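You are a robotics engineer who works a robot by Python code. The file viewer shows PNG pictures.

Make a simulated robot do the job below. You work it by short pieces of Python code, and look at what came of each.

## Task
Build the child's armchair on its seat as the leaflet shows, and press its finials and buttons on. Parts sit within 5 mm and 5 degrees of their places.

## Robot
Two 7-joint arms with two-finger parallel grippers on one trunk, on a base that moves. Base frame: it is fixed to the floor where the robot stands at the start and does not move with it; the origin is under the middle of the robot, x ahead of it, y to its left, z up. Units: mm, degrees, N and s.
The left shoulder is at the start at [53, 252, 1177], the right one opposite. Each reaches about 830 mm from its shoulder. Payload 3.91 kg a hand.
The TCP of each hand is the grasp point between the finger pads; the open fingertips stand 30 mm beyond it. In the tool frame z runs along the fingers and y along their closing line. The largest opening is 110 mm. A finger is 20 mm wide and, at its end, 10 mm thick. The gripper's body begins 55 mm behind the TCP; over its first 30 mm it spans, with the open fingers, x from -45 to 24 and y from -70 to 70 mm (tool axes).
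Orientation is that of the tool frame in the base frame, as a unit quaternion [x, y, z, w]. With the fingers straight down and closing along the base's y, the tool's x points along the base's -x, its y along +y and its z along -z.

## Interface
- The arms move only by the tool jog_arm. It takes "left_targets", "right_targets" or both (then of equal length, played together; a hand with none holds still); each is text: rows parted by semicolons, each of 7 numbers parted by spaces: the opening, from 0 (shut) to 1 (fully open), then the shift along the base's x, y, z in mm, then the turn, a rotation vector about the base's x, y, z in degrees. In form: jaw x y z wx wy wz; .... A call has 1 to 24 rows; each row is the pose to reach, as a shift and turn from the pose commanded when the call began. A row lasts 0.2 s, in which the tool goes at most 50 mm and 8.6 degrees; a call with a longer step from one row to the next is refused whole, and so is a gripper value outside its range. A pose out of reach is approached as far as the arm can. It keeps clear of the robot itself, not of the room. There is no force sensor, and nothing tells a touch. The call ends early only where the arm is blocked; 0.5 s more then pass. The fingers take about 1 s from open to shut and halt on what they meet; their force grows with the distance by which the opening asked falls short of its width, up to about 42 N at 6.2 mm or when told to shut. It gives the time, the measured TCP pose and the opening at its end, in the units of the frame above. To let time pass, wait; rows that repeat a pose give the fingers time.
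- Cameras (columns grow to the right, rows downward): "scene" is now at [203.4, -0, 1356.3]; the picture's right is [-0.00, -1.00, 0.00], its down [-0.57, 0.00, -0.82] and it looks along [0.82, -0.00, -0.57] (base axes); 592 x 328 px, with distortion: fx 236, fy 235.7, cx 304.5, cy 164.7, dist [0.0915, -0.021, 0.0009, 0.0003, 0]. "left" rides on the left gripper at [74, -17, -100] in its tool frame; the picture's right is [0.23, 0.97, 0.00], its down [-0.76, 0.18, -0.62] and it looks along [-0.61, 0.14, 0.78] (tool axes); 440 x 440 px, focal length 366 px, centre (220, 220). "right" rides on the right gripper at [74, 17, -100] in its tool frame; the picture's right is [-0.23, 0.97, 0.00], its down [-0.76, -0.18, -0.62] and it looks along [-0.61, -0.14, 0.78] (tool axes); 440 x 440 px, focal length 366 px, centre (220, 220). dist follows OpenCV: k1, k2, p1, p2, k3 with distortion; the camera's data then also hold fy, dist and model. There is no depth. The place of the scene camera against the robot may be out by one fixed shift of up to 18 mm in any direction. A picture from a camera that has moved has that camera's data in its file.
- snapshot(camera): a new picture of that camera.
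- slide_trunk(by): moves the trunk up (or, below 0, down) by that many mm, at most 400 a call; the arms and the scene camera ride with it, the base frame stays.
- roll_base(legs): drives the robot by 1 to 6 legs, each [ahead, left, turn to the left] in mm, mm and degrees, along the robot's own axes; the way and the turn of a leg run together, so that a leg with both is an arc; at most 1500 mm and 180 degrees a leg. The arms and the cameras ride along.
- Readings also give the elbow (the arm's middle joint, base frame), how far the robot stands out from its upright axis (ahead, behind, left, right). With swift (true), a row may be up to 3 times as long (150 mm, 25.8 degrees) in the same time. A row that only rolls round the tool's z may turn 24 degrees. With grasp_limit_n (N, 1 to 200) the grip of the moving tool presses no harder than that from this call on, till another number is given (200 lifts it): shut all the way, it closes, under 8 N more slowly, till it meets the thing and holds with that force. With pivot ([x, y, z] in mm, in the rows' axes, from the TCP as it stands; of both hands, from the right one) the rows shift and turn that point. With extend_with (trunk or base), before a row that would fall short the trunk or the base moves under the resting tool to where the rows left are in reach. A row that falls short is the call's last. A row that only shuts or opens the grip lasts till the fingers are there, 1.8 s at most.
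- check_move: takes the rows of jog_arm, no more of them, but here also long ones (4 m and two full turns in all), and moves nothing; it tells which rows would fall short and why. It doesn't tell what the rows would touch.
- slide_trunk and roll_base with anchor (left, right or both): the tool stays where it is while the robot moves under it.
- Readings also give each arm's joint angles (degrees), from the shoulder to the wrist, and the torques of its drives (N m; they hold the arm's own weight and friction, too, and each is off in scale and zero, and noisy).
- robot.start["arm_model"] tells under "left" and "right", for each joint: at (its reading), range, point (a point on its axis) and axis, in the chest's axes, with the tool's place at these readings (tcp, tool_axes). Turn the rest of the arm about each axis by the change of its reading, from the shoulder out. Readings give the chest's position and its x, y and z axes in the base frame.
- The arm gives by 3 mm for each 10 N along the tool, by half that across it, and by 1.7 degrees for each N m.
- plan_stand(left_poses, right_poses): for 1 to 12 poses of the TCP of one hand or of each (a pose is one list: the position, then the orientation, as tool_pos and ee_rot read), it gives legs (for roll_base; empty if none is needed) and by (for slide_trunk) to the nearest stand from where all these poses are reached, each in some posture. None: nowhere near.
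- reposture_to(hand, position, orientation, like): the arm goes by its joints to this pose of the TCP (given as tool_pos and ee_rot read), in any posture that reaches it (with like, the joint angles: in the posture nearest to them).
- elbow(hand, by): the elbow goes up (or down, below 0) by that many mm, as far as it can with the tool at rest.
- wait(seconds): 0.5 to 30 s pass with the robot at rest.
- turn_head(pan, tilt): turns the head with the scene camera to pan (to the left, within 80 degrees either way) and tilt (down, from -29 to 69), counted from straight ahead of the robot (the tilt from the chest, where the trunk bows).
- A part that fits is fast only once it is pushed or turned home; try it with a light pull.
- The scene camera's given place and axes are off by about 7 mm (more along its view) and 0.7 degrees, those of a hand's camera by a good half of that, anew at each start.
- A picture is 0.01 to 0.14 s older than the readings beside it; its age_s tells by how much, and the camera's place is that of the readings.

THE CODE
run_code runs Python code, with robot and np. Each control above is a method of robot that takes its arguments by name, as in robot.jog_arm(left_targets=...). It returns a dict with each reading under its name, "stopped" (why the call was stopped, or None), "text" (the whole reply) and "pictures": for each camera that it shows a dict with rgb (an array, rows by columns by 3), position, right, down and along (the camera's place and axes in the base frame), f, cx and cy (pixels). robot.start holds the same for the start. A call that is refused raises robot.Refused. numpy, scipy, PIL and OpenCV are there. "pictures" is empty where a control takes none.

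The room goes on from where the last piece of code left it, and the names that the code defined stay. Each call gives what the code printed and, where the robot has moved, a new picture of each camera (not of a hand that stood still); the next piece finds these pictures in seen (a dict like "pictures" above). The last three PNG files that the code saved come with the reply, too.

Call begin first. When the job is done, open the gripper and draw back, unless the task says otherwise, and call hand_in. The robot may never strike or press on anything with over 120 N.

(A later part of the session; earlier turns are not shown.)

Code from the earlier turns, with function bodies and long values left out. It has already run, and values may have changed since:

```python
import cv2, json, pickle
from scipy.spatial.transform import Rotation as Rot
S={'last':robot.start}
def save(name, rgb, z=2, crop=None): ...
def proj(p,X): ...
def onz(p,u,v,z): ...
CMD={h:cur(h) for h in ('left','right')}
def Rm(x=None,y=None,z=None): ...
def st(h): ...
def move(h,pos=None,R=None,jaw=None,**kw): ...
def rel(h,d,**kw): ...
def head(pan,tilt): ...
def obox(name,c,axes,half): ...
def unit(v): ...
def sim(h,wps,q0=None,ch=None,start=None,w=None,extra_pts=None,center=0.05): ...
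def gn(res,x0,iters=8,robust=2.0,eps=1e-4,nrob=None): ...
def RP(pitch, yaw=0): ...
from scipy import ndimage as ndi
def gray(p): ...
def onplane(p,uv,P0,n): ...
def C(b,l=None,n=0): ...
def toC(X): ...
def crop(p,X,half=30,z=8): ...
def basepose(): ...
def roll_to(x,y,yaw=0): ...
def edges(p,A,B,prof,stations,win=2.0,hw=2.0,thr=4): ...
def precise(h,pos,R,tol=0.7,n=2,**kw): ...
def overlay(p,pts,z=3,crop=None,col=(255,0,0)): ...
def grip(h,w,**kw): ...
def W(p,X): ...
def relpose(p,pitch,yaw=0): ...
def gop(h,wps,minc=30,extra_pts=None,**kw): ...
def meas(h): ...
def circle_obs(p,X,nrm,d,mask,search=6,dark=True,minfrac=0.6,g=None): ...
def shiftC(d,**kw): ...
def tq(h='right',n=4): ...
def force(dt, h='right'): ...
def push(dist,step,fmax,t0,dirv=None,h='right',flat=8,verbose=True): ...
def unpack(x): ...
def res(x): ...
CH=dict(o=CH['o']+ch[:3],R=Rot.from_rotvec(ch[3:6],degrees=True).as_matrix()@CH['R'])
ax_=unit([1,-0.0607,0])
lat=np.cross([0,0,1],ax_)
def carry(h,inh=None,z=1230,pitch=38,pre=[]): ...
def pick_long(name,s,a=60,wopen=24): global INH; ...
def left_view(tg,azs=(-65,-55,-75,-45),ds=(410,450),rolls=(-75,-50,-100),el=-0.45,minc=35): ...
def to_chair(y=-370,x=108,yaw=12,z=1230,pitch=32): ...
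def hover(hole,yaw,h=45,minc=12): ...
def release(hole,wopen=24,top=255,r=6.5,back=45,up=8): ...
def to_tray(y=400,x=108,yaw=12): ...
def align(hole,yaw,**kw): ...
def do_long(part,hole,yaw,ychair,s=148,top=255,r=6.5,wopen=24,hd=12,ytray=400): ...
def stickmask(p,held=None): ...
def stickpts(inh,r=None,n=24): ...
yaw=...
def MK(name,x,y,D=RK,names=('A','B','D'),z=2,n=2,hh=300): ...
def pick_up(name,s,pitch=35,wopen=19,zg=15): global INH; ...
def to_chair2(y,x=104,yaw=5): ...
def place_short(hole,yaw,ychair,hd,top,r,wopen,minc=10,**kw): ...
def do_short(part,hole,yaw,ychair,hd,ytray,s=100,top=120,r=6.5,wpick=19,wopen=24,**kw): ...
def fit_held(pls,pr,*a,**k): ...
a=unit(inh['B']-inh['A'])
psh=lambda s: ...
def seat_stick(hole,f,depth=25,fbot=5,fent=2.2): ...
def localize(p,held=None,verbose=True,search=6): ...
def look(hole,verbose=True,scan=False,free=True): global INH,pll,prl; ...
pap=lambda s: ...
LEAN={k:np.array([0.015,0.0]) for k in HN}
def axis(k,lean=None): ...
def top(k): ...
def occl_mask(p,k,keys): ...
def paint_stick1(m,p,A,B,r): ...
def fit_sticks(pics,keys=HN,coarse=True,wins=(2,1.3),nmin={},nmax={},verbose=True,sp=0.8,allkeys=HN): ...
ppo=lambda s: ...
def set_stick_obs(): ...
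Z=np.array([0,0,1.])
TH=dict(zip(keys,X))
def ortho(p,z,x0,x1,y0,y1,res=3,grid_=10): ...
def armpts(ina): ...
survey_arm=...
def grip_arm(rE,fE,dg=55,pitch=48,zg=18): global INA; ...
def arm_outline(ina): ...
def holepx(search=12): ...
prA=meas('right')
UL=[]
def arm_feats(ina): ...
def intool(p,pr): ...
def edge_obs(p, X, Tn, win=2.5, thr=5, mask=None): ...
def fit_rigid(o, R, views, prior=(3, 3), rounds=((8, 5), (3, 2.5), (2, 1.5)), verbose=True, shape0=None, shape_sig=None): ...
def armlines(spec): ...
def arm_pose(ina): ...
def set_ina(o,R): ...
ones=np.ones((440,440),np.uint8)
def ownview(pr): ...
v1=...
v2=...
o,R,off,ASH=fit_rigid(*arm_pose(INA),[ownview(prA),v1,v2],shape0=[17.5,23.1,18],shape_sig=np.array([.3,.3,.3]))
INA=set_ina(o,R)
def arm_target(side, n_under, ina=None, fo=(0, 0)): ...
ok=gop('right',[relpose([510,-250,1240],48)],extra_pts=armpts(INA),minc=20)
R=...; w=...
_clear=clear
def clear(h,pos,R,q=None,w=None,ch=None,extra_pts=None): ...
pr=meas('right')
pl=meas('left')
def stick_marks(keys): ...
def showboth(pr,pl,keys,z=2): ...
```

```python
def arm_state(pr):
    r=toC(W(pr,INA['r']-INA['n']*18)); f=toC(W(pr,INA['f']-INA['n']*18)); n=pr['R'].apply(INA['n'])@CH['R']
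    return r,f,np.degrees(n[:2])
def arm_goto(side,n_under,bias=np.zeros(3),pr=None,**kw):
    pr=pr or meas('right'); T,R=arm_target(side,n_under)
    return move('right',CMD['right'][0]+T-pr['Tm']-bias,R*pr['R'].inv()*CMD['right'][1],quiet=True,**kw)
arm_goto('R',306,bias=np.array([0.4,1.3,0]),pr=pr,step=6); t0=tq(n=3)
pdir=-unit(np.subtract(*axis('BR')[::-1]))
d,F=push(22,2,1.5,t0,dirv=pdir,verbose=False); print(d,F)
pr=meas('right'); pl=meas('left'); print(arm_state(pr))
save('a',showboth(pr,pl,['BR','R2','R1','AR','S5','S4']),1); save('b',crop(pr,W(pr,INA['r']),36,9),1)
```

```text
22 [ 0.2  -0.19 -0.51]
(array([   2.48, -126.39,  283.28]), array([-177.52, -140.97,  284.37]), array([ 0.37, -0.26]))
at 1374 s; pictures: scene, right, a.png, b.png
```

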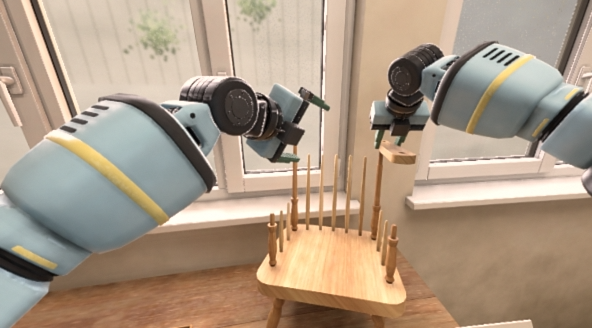

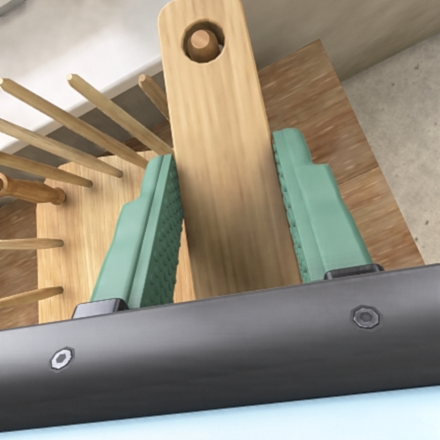

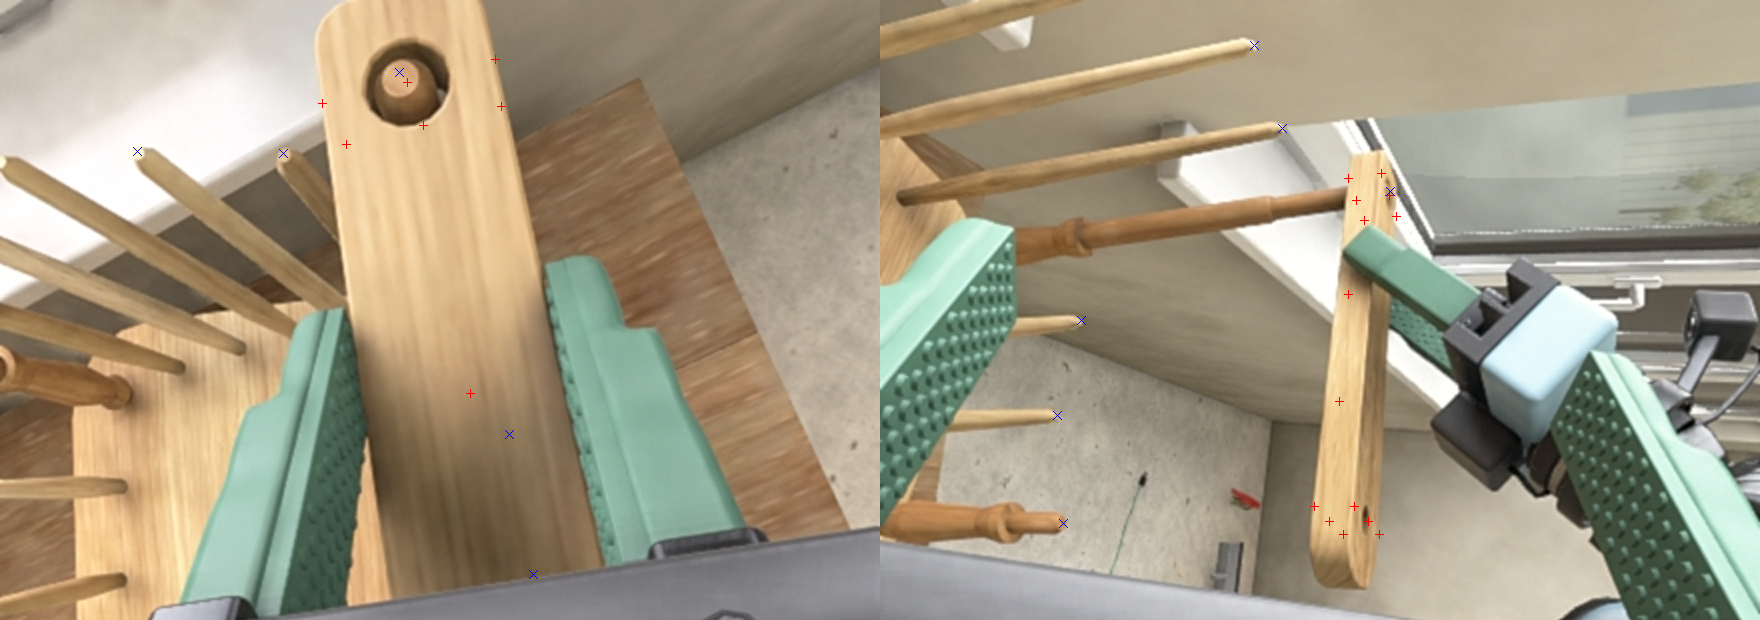

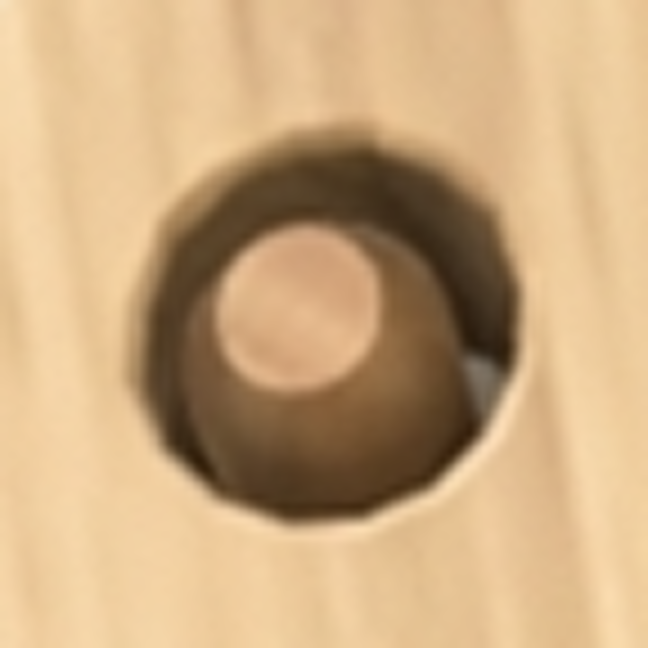

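```python
def tip_offset(pr,k,ntop=302,d=7.4):
    # post tip (bright disc) relative to the armrest's rear hole, in chair axes
    n_=CH['R'][:,2]; hole=W(pr,INA['r']); h=ntop-toC(hole)[2]
    o=circle_obs(pr,hole+n_*h,n_,d,ones,search=8,g=255-gray(pr),minfrac=0.5)
    X=onplane(pr,o[0],hole+n_*h,n_); return (X-hole)@CH['R'],o
e,o=tip_offset(pr,'BR'); print(e,o)
shiftC([e[0],e[1],0]); pr=meas('right'); e,o=tip_offset(pr,'BR'); print(e,o,arm_state(pr))
shiftC([e[0]*0.7,e[1]*0.7,0])
d,F=push(42,6,1.5,t0,dirv=pdir,verbose=False); print(d,F)
def shaft_offset(pr,r,hs=(-1,12)):
    n_=CH['R'][:,2]; hole=W(pr,INA['r']); q=dict(pr,mask=ones)
    e,m=edges(q,hole-n_*20,hole+n_*60,lambda s:np.full_like(np.array(s,float),r),np.arange(20+hs[0]+9,20+hs[1]+22,2.),2.0,hw=1.0)
    return (np.median(e[:,1]),np.median(e[:,2]),len(e),m@CH['R']) if len(e) else None
pr=meas('right'); pl=meas('left'); print(arm_state(pr),shaft_offset(pr,6.0))
save('a',np.hstack([crop(pr,W(pr,INA['r']),40,7),crop(pl,W(pr,INA['r']-INA['n']*9),40,7)]),1)
```

```text
[0.57 1.23 0.72] (array([199.63,  38.78]), 1.0, np.float64(-0.0937978150427274))
[-0.18 -0.    2.23] (array([202.14,  38.08]), 1.0, np.float64(-0.12140348575553794)) (array([   2.86, -125.06,  281.77]), array([-177.16, -139.51,  282.92]), array([ 0.38, -0.22]))
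42 [ 1.41  0.83 -1.35]
(array([   1.33, -126.1 ,  240.87]), array([-178.69, -140.56,  241.91]), array([ 0.35, -0.25])) (np.float64(0.45115806587273255), np.float64(5.956196616170928), 6, array([-0.25,  0.97,  0.  ]))
at 1385 s; pictures: scene, right, a.png
```

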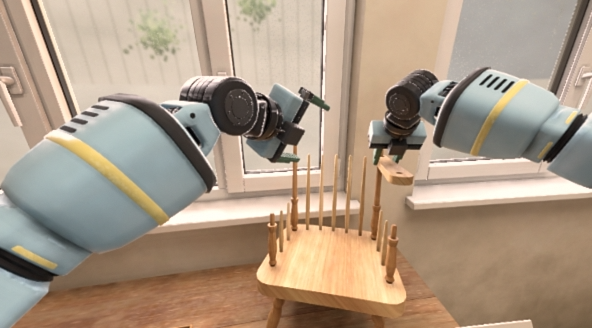

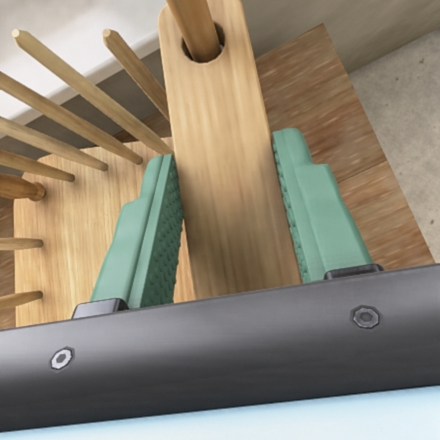

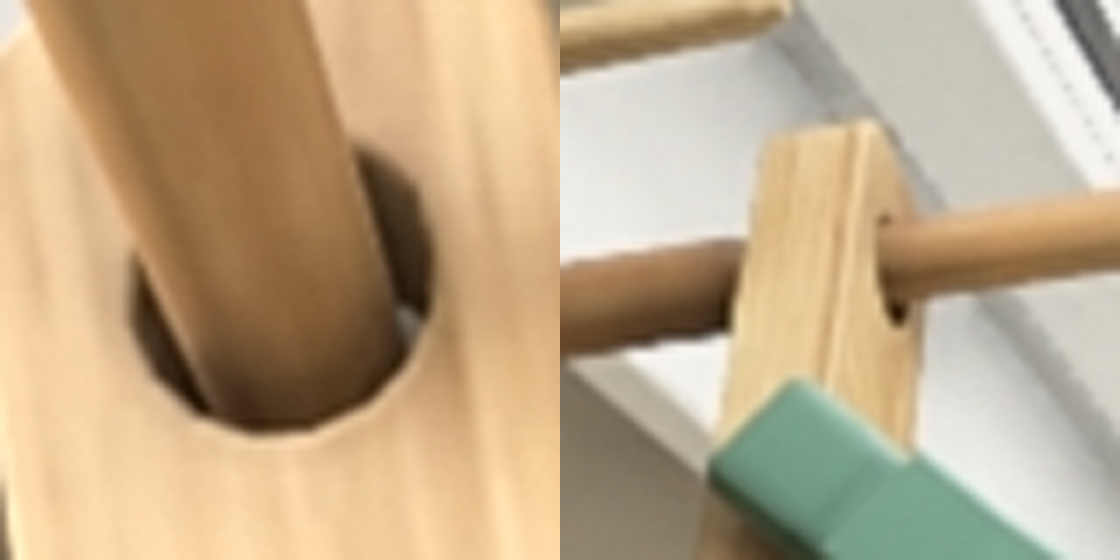

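```python
shiftC([0.7,0.6,0]); t0=tq(n=4)
d,F=push(14,1,1.6,t0,dirv=pdir)
pr=meas('right'); pl=meas('left'); print(arm_state(pr),shaft_offset(pr,6.0))
save('a',np.hstack([crop(pr,W(pr,INA['r']),40,7),crop(pl,W(pr,INA['r']-INA['n']*9),40,7)]),0.8)
```

```text
(1, [0.0, -0.1, -0.0], 1.0)
(2, [-0.3, -0.3, 0.1], 0.1)
(3, [-0.2, 0.1, -0.1], -1.0)
(4, [0.1, -0.1, 0.0], 0.1)
(5, [-0.5, -0.1, 0.1], -0.5)
(6, [-0.5, -0.2, 0.1], 0.2)
(7, [-0.0, -0.1, -0.3], 0.2)
(8, [0.0, 0.0, 0.1], 0.2)
(9, [-0.1, -0.3, 0.0], -0.4)
(10, [-0.1, -0.0, 0.1], 0.3)
(11, [-0.1, 0.0, -0.1], -1.4)
(12, [-0.5, -0.3, 0.1], -0.7)
(13, [-0.0, 0.0, -0.1], 0.6)
(14, [-0.2, -0.2, 0.0], -0.7)
(array([   3.4 , -124.56,  226.16]), array([-176.61, -139.04,  227.23]), array([ 0.36, -0.28])) (np.float64(0.45737757289316505), np.float64(6.033044956973754), 6, array([-0.25,  0.97,  0.  ]))
at 1402 s; pictures: scene, right, a.png
```

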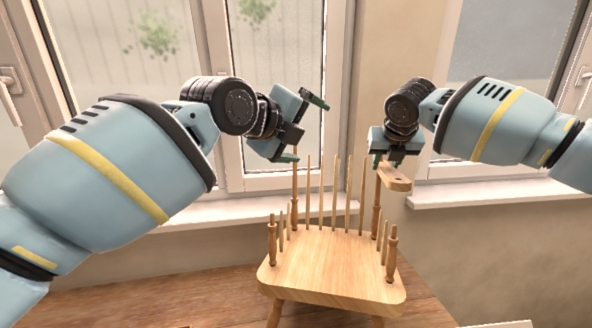

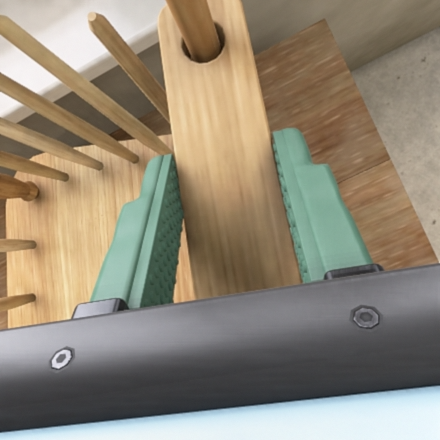

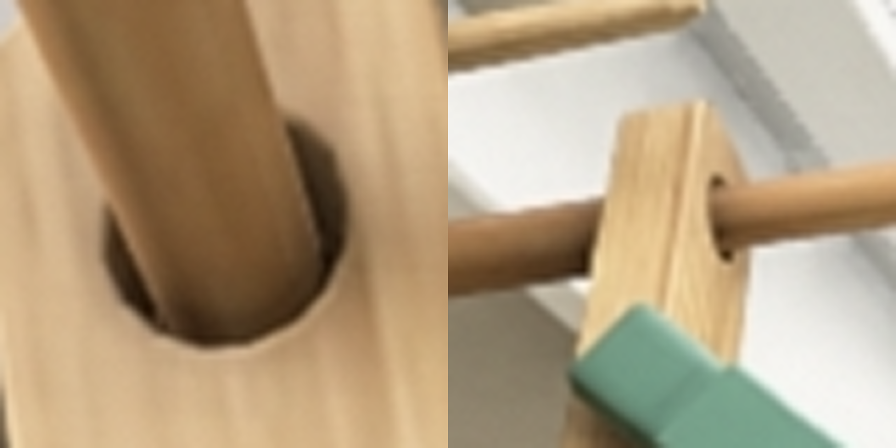

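```python
d,F=push(76,8,2.5,t0,dirv=CH['R']@[-0.026,0,-1],verbose=False); print(d,F)
Rv=CMD['left'][1]
ok=gop('left',[(CMD['left'][0]+[-40,20,-70],Rv)],minc=35); print(ok)
pr=meas('right'); pl=meas('left'); print(arm_state(pr), toC(top('AR')),toC(top('R1')),toC(top('R2')))
save('a',showboth(pr,pl,['BR','R2','R1','AR']),1); save('b',crop(pl,W(pr,(INA['f']*2+INA['r'])/3-INA['n']*18),75,6),1)
```

```text
76 [ 0.62  1.07 -0.68]
True
(array([   1.61, -125.96,  149.89]), array([-178.4 , -140.55,  150.94]), array([ 0.36, -0.3 ])) [-180.2  -139.59  142.  ] [-119.16 -134.54  122.  ] [ -58.66 -130.04  121.99]
at 1417 s; pictures: scene, right, left, a.png, b.png
```

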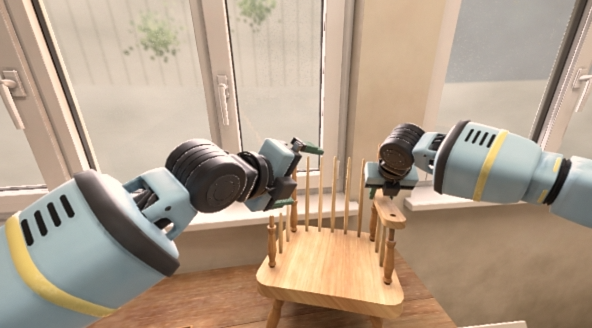

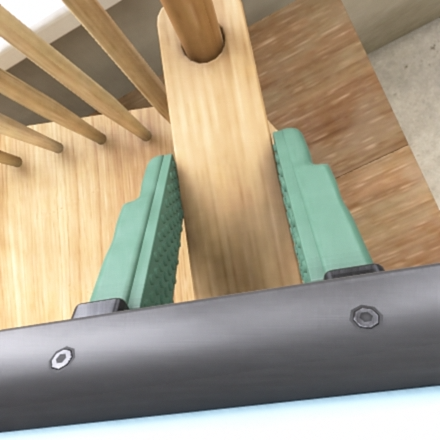

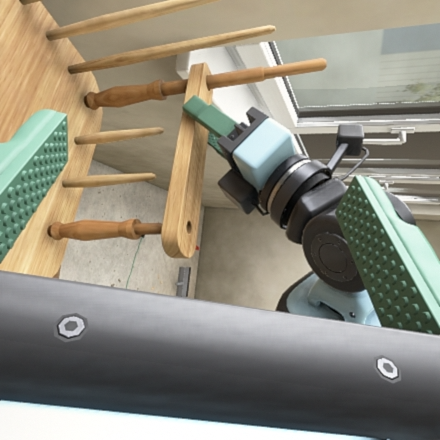

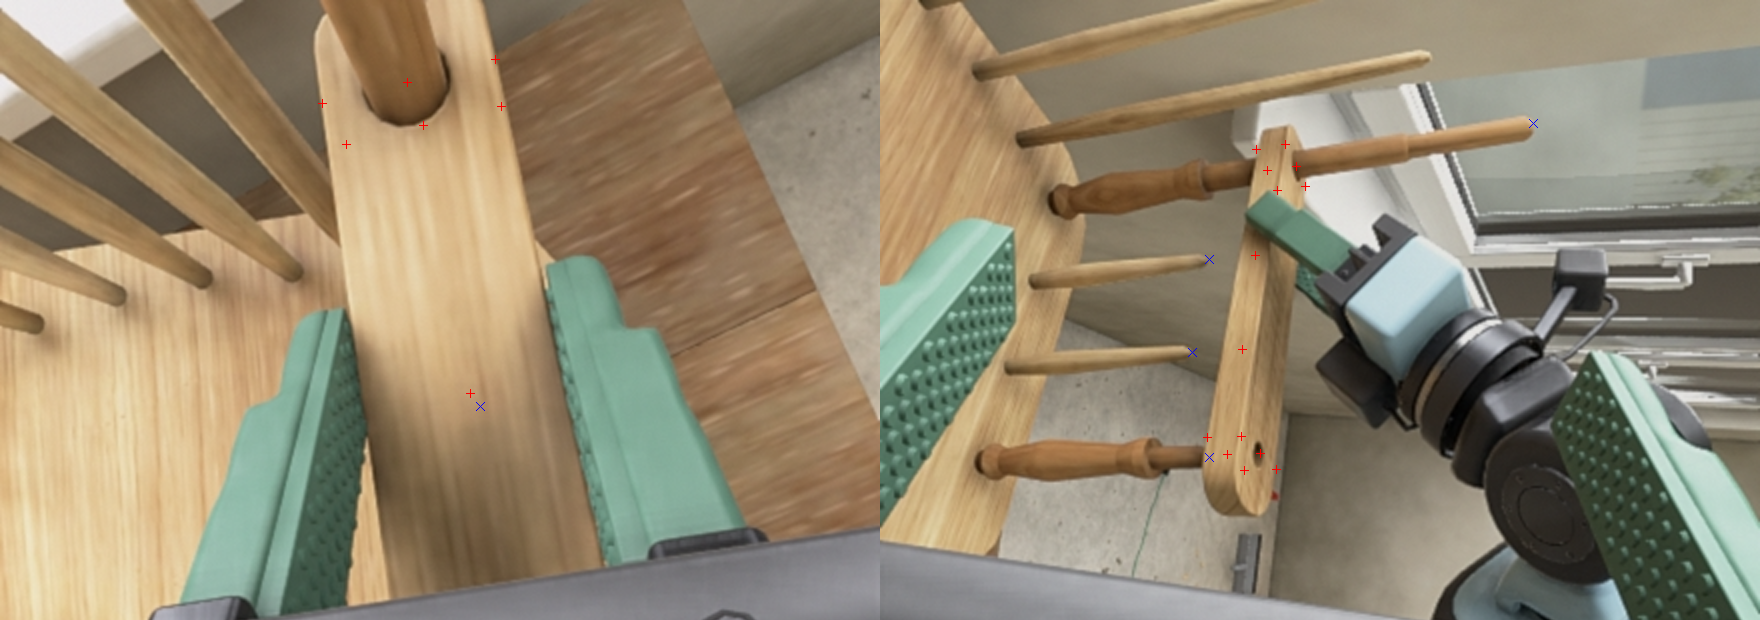

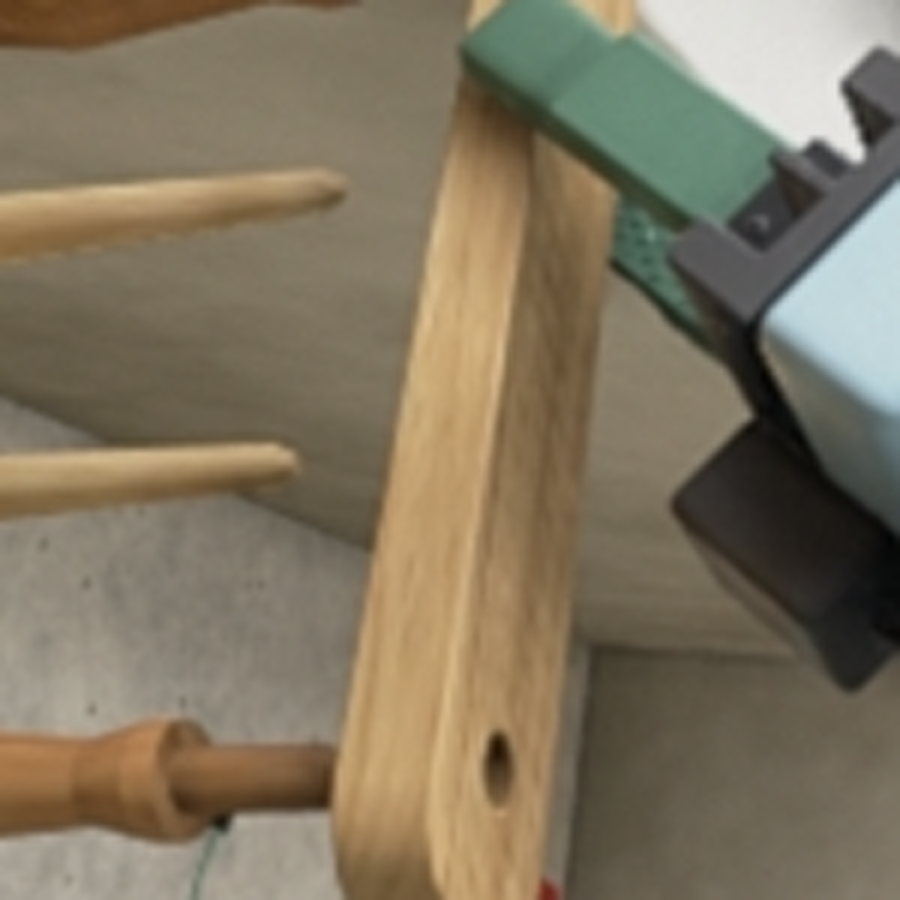

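```python
shiftC([-0.4,0,0]); t0=tq(n=4)
d,F=push(44,2,2.0,t0,dirv=CH['R']@[-0.01,0,-1])
pr=meas('right'); pl=meas('left'); print(arm_state(pr))
save('a',showboth(pr,pl,['BR','R2','R1','AR']),1)
```

```text
(2, [-0.2, 0.1, 0.1], 0.4)
(4, [-0.0, -0.1, -0.1], 0.6)
(6, [0.2, 0.1, 0.0], 0.2)
(8, [-0.0, -0.0, -0.1], -0.2)
(10, [-0.0, 0.0, -0.0], 0.6)
(12, [-0.1, -0.2, 0.0], -0.0)
(14, [-0.0, 0.2, 0.3], 0.2)
(16, [-0.6, -0.3, 0.4], -1.0)
(18, [0.2, 0.4, 0.1], -0.1)
(20, [-0.2, -0.1, 0.1], 0.5)
(22, [-0.2, -0.0, 0.2], -0.7)
(24, [0.2, 0.5, 0.1], -0.5)
(26, [0.0, 0.3, -0.2], 1.3)
(28, [0.0, 0.4, -0.1], 0.6)
(30, [0.1, 0.1, -0.1], -0.3)
(32, [0.2, 0.6, -0.1], -0.6)
(34, [0.2, 0.4, -0.2], -0.1)
(36, [0.2, 0.2, 0.0], -1.2)
(38, [0.1, 0.2, 0.0], 0.1)
(40, [0.3, 0.7, -0.1], -0.4)
(42, [-0.4, 0.4, 2.8], 1.2)
(array([   0.03, -124.53,  109.81]), array([-179.99, -139.07,  110.88]), array([ 0.36, -0.21]))
at 1442 s; pictures: scene, right, a.png
```

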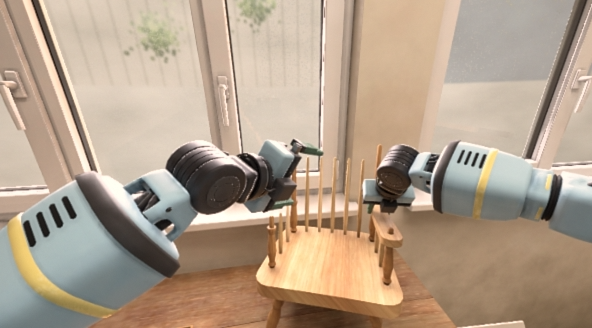

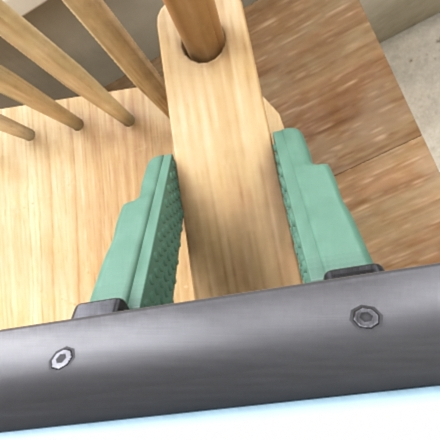

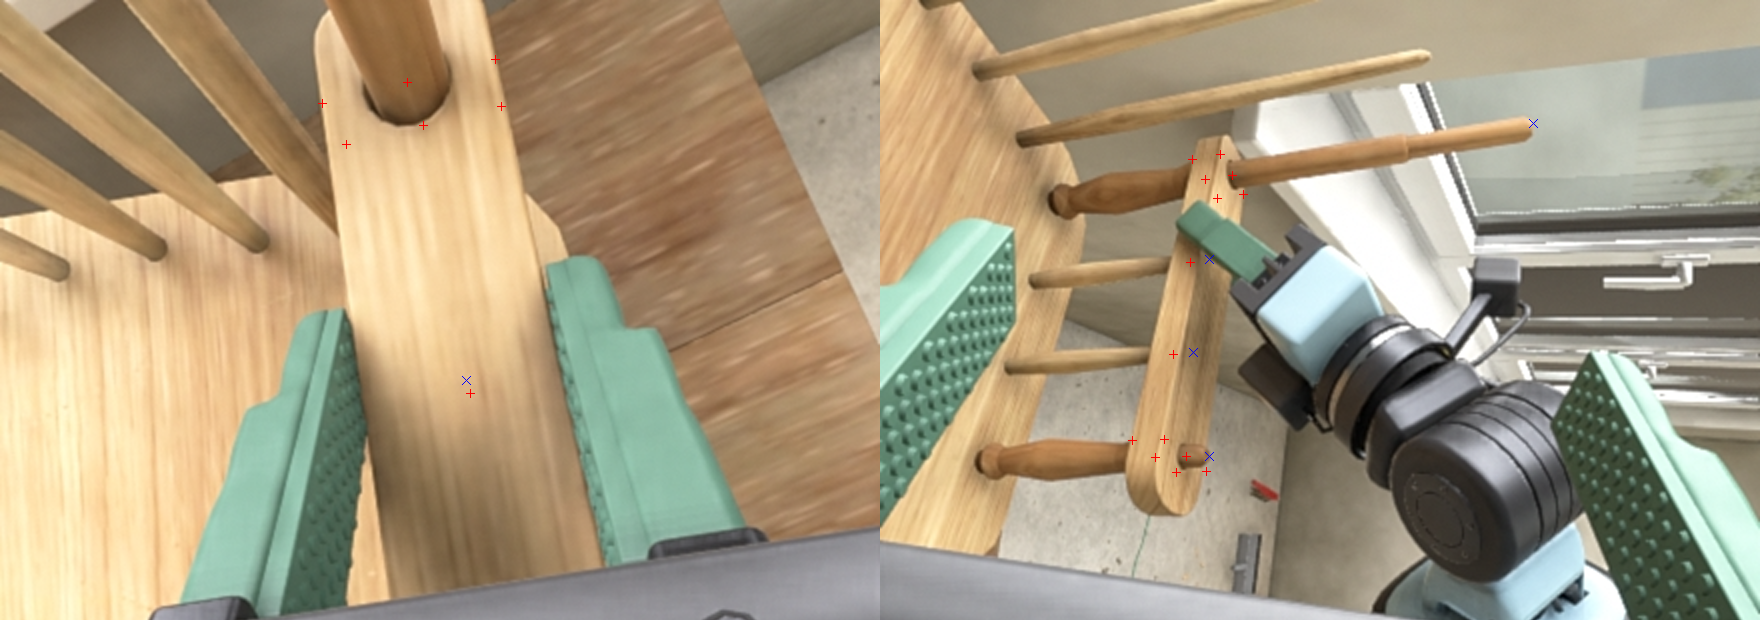

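```python
shiftC([0,0,0.8]); grip('right',58); R_=CMD['right'][1]
rel('right',R_.apply([0,0,-45]),step=12,quiet=True); rel('right',[-50,0,60],quiet=True)
def arm_obs(side):
    B_,A_=('BL','AL') if side=='L' else ('BR','AR'); r,f=C(B_,119),C(A_,119); a=unit(r-f); n_=CH['R'][:,2]
    obox('arm'+side,(r+f)/2-a*5,[a,np.cross(n_,a),n_],[116,22,9])
arm_obs('R')
pl=meas('left'); save('b',crop(pl,C(-90,-130,110),110,4),1)
ok=to_tray(280,x=100,yaw=3); print(ok)
r_,f_=TH['Ar'],TH['Af']; a_=unit((r_-f_)*[1,1,0]); yawA=np.degrees(np.arctan2(a_[1],a_[0]))-360
G=r_-a_*100; R=RP(90,yawA); T=np.r_[G[:2],801]
grip('right',54)
w=[([600,40,1020],RP(70,-10)),([600,40,980],RP(90,-90)),(T+[0,0,130],R),(T+[0,0,30],R)]
if ok and gop('right',w,minc=8):
    p=precise('right',T+[0,0,30],R); print(p['Tm']-T); st('right')
    save('a',overlay(p,[G,r_,f_,G+np.cross(Z,a_)*20.5,G-np.cross(Z,a_)*20.5],2,(0,0,440,320)),0.8)
```

```text
base [100.6, 277.7, 3.5] None []
True
[ 0.1  -0.17 29.77]
right pos [620.4  40.4 831. ] cmd [620.99  40.02 831.  ] angerr [-0.12 -0.11 -0.13] w 53.9 q [94.8, 43.6, -100.7, 89.1, 79.2, -69.6, 55.2]
at 1469 s; pictures: scene, right, left, b.png, a.png
```

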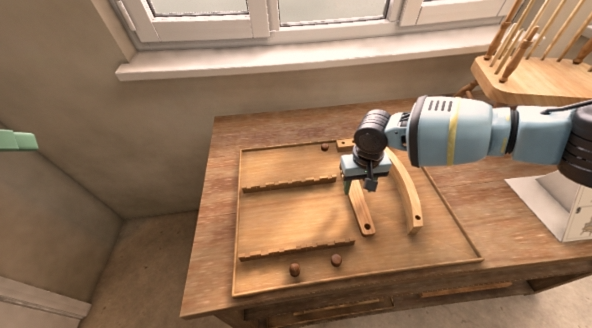

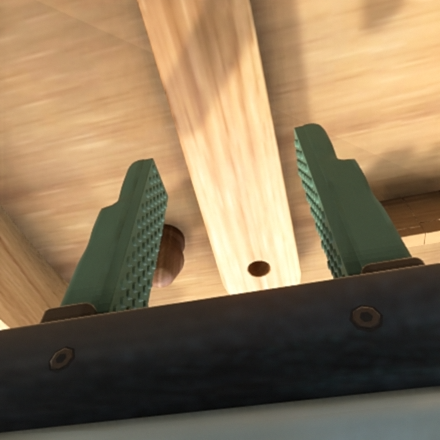

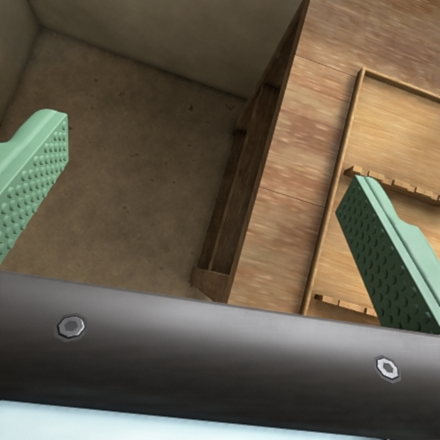

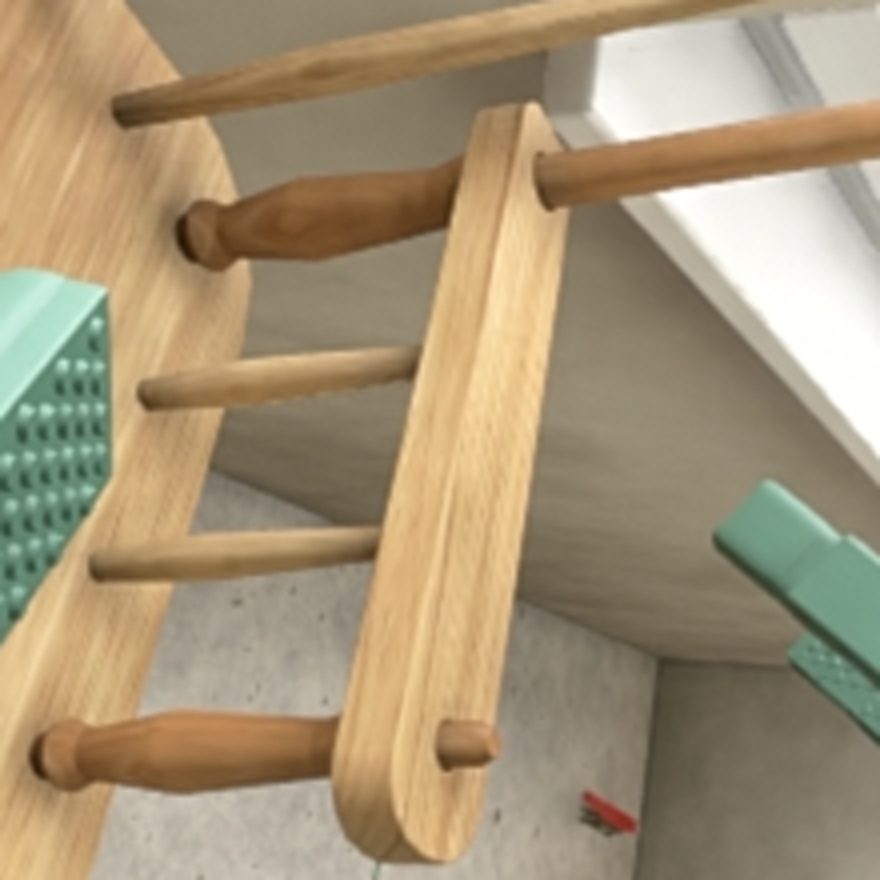

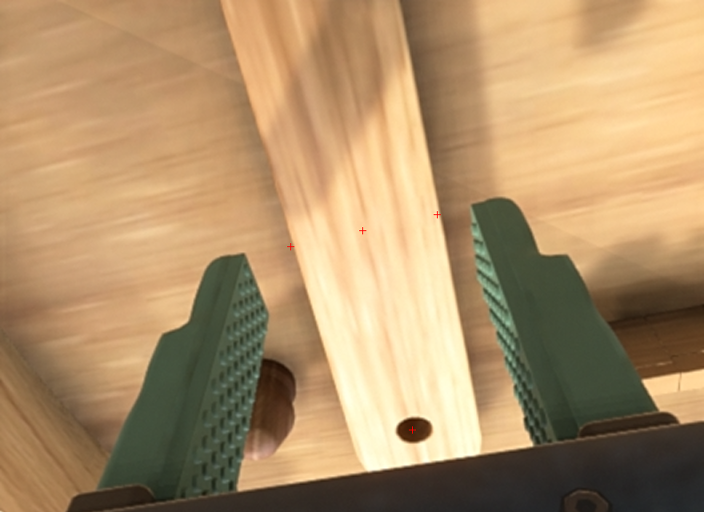

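```python
import inspect
print(T,R.as_quat(),CMD['right'])
```

```text
[620.99  40.02 801.  ] [-0.03 -1.   -0.    0.  ] (array([620.99,  40.02, 831.  ]), Rotation.from_matrix(array([[-1.  ,  0.06, -0.  ],
                            [ 0.06,  1.  ,  0.  ],
                            [ 0.  , -0.  , -1.  ]])))
at 1469 s; pictures: none, as the robot has not moved
```

```python
print(r_,f_)
t0=tq(n=2); rel('right',[0,0,-30],step=8,quiet=True); p=meas('right'); print('F',force(p['tq']-t0),p['Tm'])
print('width',grip('right',0)); pg=meas('right')
INA=dict(r=pg['R'].inv().apply(r_-pg['Tm']),f=pg['R'].inv().apply(f_-pg['Tm']),n=pg['R'].inv().apply(Z)); print(INA)
rel('right',[0,0,10],step=3,quiet=True); rel('right',[0,0,25],step=8,quiet=True); p2=meas('right'); print(p2['w'])
save('a',np.hstack([overlay(q,[W(q,INA['r']),W(q,INA['f'])],2) for q in (pg,p2)]),1)
```

```text
[521.19  46.4  784.  ] [701.44  34.88 784.15]
F [0.08 0.18 0.11] [621.01  39.15 800.6 ]
width 40.5
{'r': array([100.08,   0.52,  16.56]), 'f': array([-80.54,   1.3 ,  16.61]), 'n': array([-0., -0., -1.])}
40.5
at 1477 s; pictures: scene, right, a.png
```

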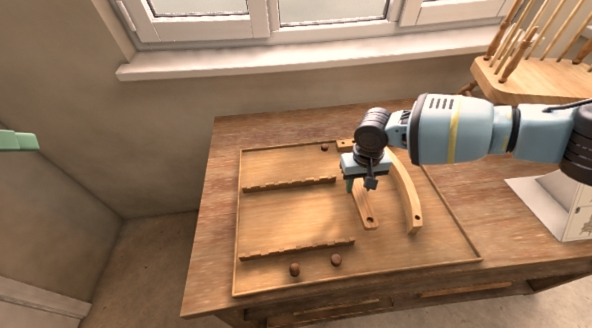

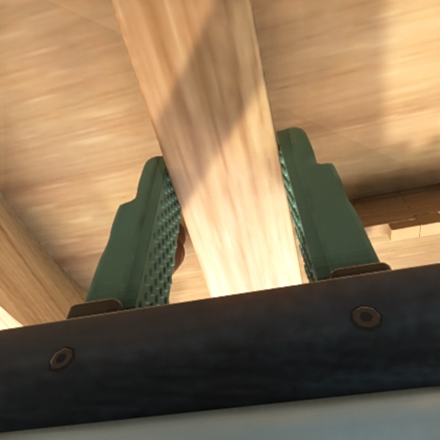

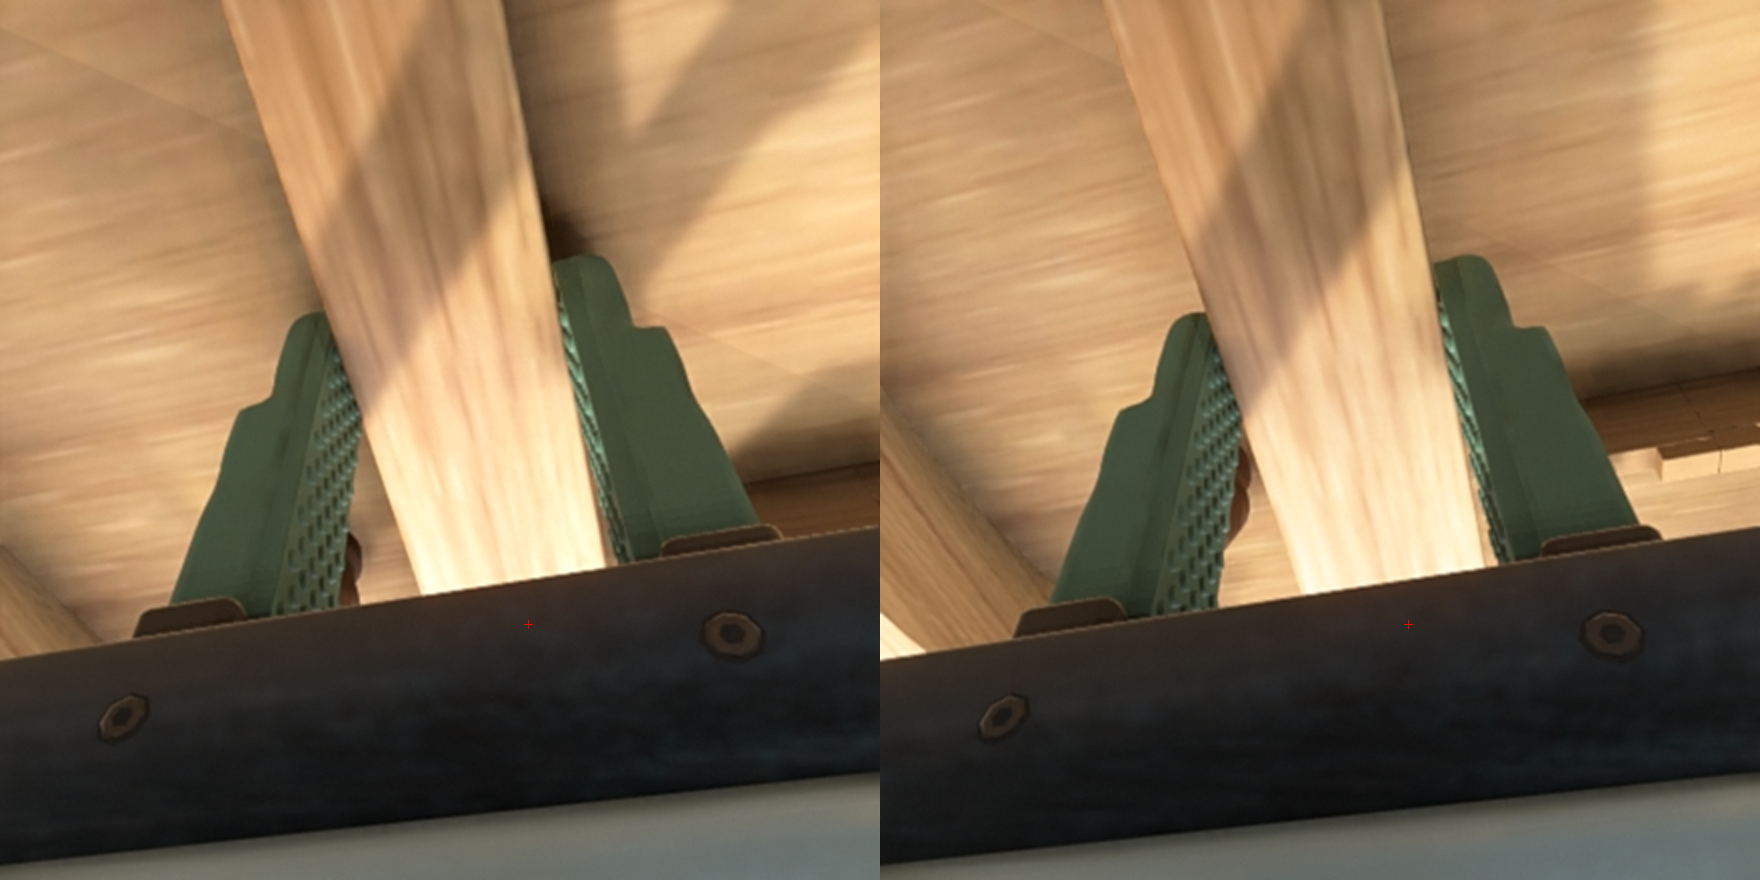

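```python
print(lat,ax_,yawA)
rT=np.array([488.3,232,0])-lat*40+ax_*207.5; rT[2]=813.8
R2=RP(90,-3.47); T2=rT-R2.apply(INA['r']); print(rT,T2)
P0=CMD['right'][0].copy(); up=np.array([P0[0],P0[1],930.]); mid=np.array([(P0[0]+T2[0])/2,(P0[1]+T2[1])/2,930.]); hv=np.array([T2[0],T2[1],930.])
wps=[(up,CMD['right'][1]),(mid,RP(90,-90)),(hv,R2),(T2+[0,0,25],R2)]
print(sim('right',wps,extra_pts=armpts(INA)))
```

```text
[ 0.06  1.   -0.  ] [ 1.   -0.06  0.  ] -183.65699899083197
[693.  179.5 813.8] [593.13 186.08 830.36]
{'err': 0.0, 'margin': 32, 'q': array([  95.,   27.,  -97.,   92.,   76.,  -77., -107.]), 'near': {'fin2': 38, 'fin1': 46, 'but1': 47, 'tray': 53}}
at 1477 s; pictures: none, as the robot has not moved
```

```python
print(gop('right',wps,minc=15,extra_pts=armpts(INA),step=30,astep=6)); p=meas('right'); print(p['w'],p['Tm']-CMD['right'][0],W(p,INA['r']),W(p,INA['f']))
```

```text
True
40.5 [ 0.08 -0.7  -0.24] [693.1  178.96 838.65] [512.76 188.96 838.42]
at 1486 s; pictures: scene, right
```

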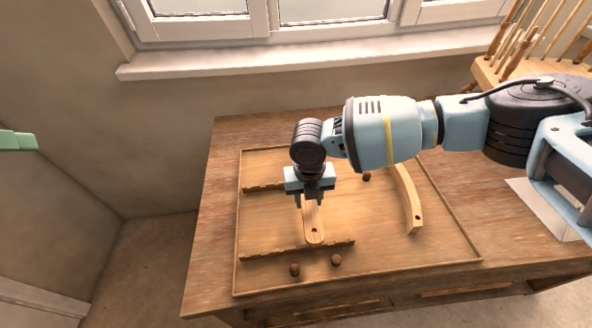

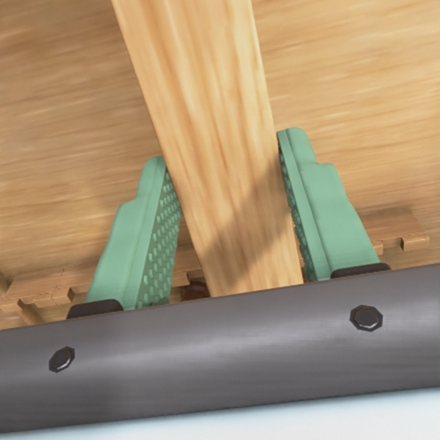

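```python
t0=tq(n=3); rel('right',[0,0,-19],step=8,quiet=True); d,F=push(10,1,2.0,t0,dirv=[0,0,-1]); p=meas('right'); rE,fE=W(p,INA['r']),W(p,INA['f']); print(rE,fE)
```

```text
(1, [-0.0, -0.1, 0.3], -0.7)
(2, [0.3, -0.0, 0.3], -0.1)
(3, [-0.0, -0.4, 1.1], -0.3)
(4, [0.0, -0.1, 0.4], -1.5)
(5, [-0.2, -0.4, 1.1], -0.9)
(6, [-0.4, -0.5, 3.2], -0.2)
[693.54 178.03 813.37] [513.19 187.9  813.18]
at 1495 s; pictures: scene, right
```

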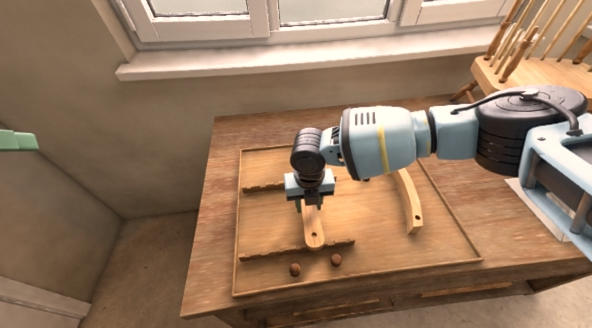

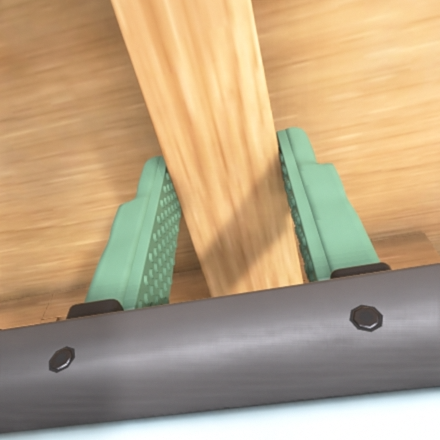

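```python
rel('right',[0,0,0.6],quiet=True); print(grip('right',56)); rel('right',[0,0,120],step=25,quiet=True)
print(gop('right',[relpose([470,-200,1100],60)],minc=20))
roll_to(100,380,3.5); print(basepose())
X,cams=survey_arm(rE,fE)
save('a',np.hstack([overlay(c,list(X),2) for c in cams]),1)
```

```text
55.6
True
base [101.5, 379.8, 3.2] None []
[101.5 379.8   3.1]
REFUSED {'err': 39.6, 'margin': 0, 'q': array([  82.,   91.,  -99.,  144.,   -1.,  -35., -107.]), 'near': {'but1': 160, 'fin1': 170, 'crest0': 178, 'tray': 181}}
2 [[693.54 178.5  814.53]
 [513.26 189.25 813.5 ]] 0.0
at 1503 s; pictures: scene, right, left, a.png
```

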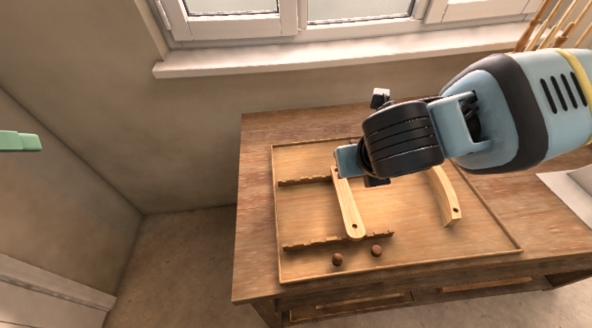

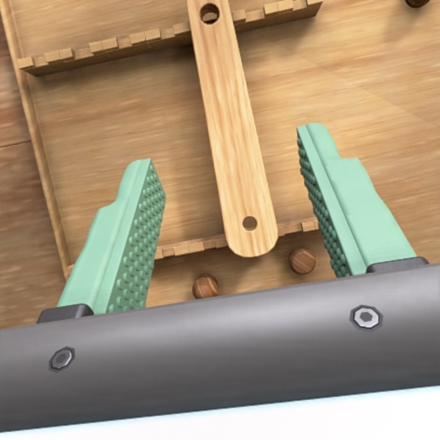

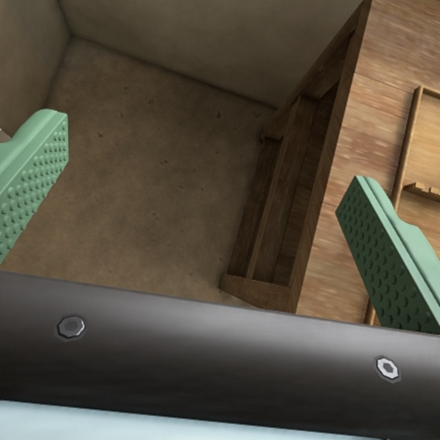

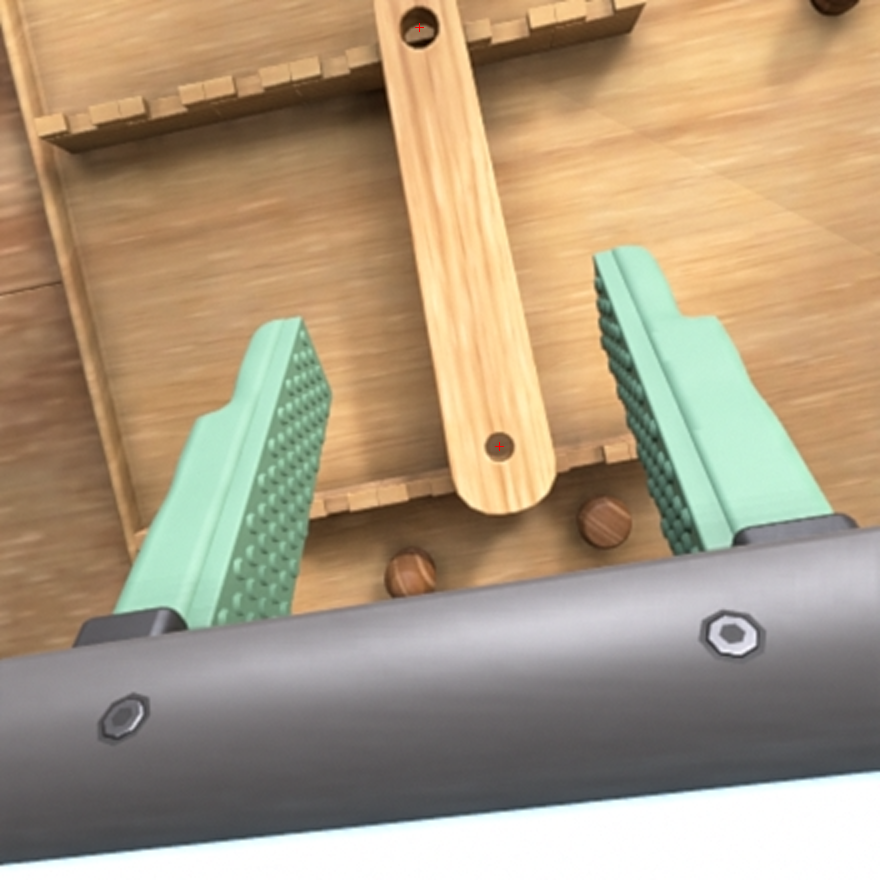

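```python
c=cams[0]
rE=onz(c,proj(c,X[0]),813.8); fE=onz(c,proj(c,X[1]),813.8); print(rE,fE,np.linalg.norm(rE-fE)); st('right')
a=unit(rE-fE); yaw=np.degrees(np.arctan2(a[1],a[0])); R=RP(48,yaw); T=rE-a*55-[0,0,9]-R.apply([0,0,18]); print(T,yaw)
print(sim('right',[(T+[0,0,100],R),(T+[0,0,35],R),(T,R)]))
```

```text
Traceback (most recent call last):
  File "code125", line 2, in <module>
    rE=onz(c,proj(c,X[0]),813.8); fE=onz(c,proj(c,X[1]),813.8); print(rE,fE,np.linalg.norm(rE-fE)); st('right')
TypeError: onz() missing 1 required positional argument: 'z'
at 1503 s; pictures: none, as the robot has not moved
```

```python
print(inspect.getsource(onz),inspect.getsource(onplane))
rE=onplane(c,proj(c,X[0]),np.array([0,0,813.8]),Z); fE=onplane(c,proj(c,X[1]),np.array([0,0,813.8]),Z); print(rE,fE,np.linalg.norm(rE-fE)); st('right')
a=unit(rE-fE); yaw=np.degrees(np.arctan2(a[1],a[0])); R=RP(48,yaw); T=rE-a*55-[0,0,9]-R.apply([0,0,18]); print(T,yaw)
print(sim('right',[(T+[0,0,100],R),(T+[0,0,35],R),(T,R)]))
```

```text
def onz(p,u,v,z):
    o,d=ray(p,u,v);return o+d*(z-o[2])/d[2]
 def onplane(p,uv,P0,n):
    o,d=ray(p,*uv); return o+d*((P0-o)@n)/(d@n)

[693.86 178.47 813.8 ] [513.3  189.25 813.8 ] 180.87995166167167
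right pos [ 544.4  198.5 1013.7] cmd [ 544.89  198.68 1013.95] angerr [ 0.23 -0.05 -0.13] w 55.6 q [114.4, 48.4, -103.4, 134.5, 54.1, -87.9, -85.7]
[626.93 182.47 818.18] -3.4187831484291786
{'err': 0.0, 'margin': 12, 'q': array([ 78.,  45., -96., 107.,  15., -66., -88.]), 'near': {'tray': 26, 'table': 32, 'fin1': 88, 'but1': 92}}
at 1503 s; pictures: none, as the robot has not moved
```

```python
print(grip_arm(rE,fE)); print(holepx())
```

```text
hole seen off by [0.56 0.67 0.  ]
{'r': array([47.75, -0.15, 49.62]), 'f': array([-87.1 ,  -0.51, -70.94]), 'n': array([ 0.67,  0.  , -0.75])} F [ 1.11  0.73 -1.21]
width 38.9
(array([196.54,  25.02]), 0.9166666666666666, np.float64(0.6479731449467921))
None
(array([198.85,  26.38]), 1.0, np.float64(0.8595450751788202))
True
((array([198.84,  26.35]), 1.0, np.float64(0.8783763366952094)), 38.8)
at 1516 s; pictures: scene, right, a.png
```

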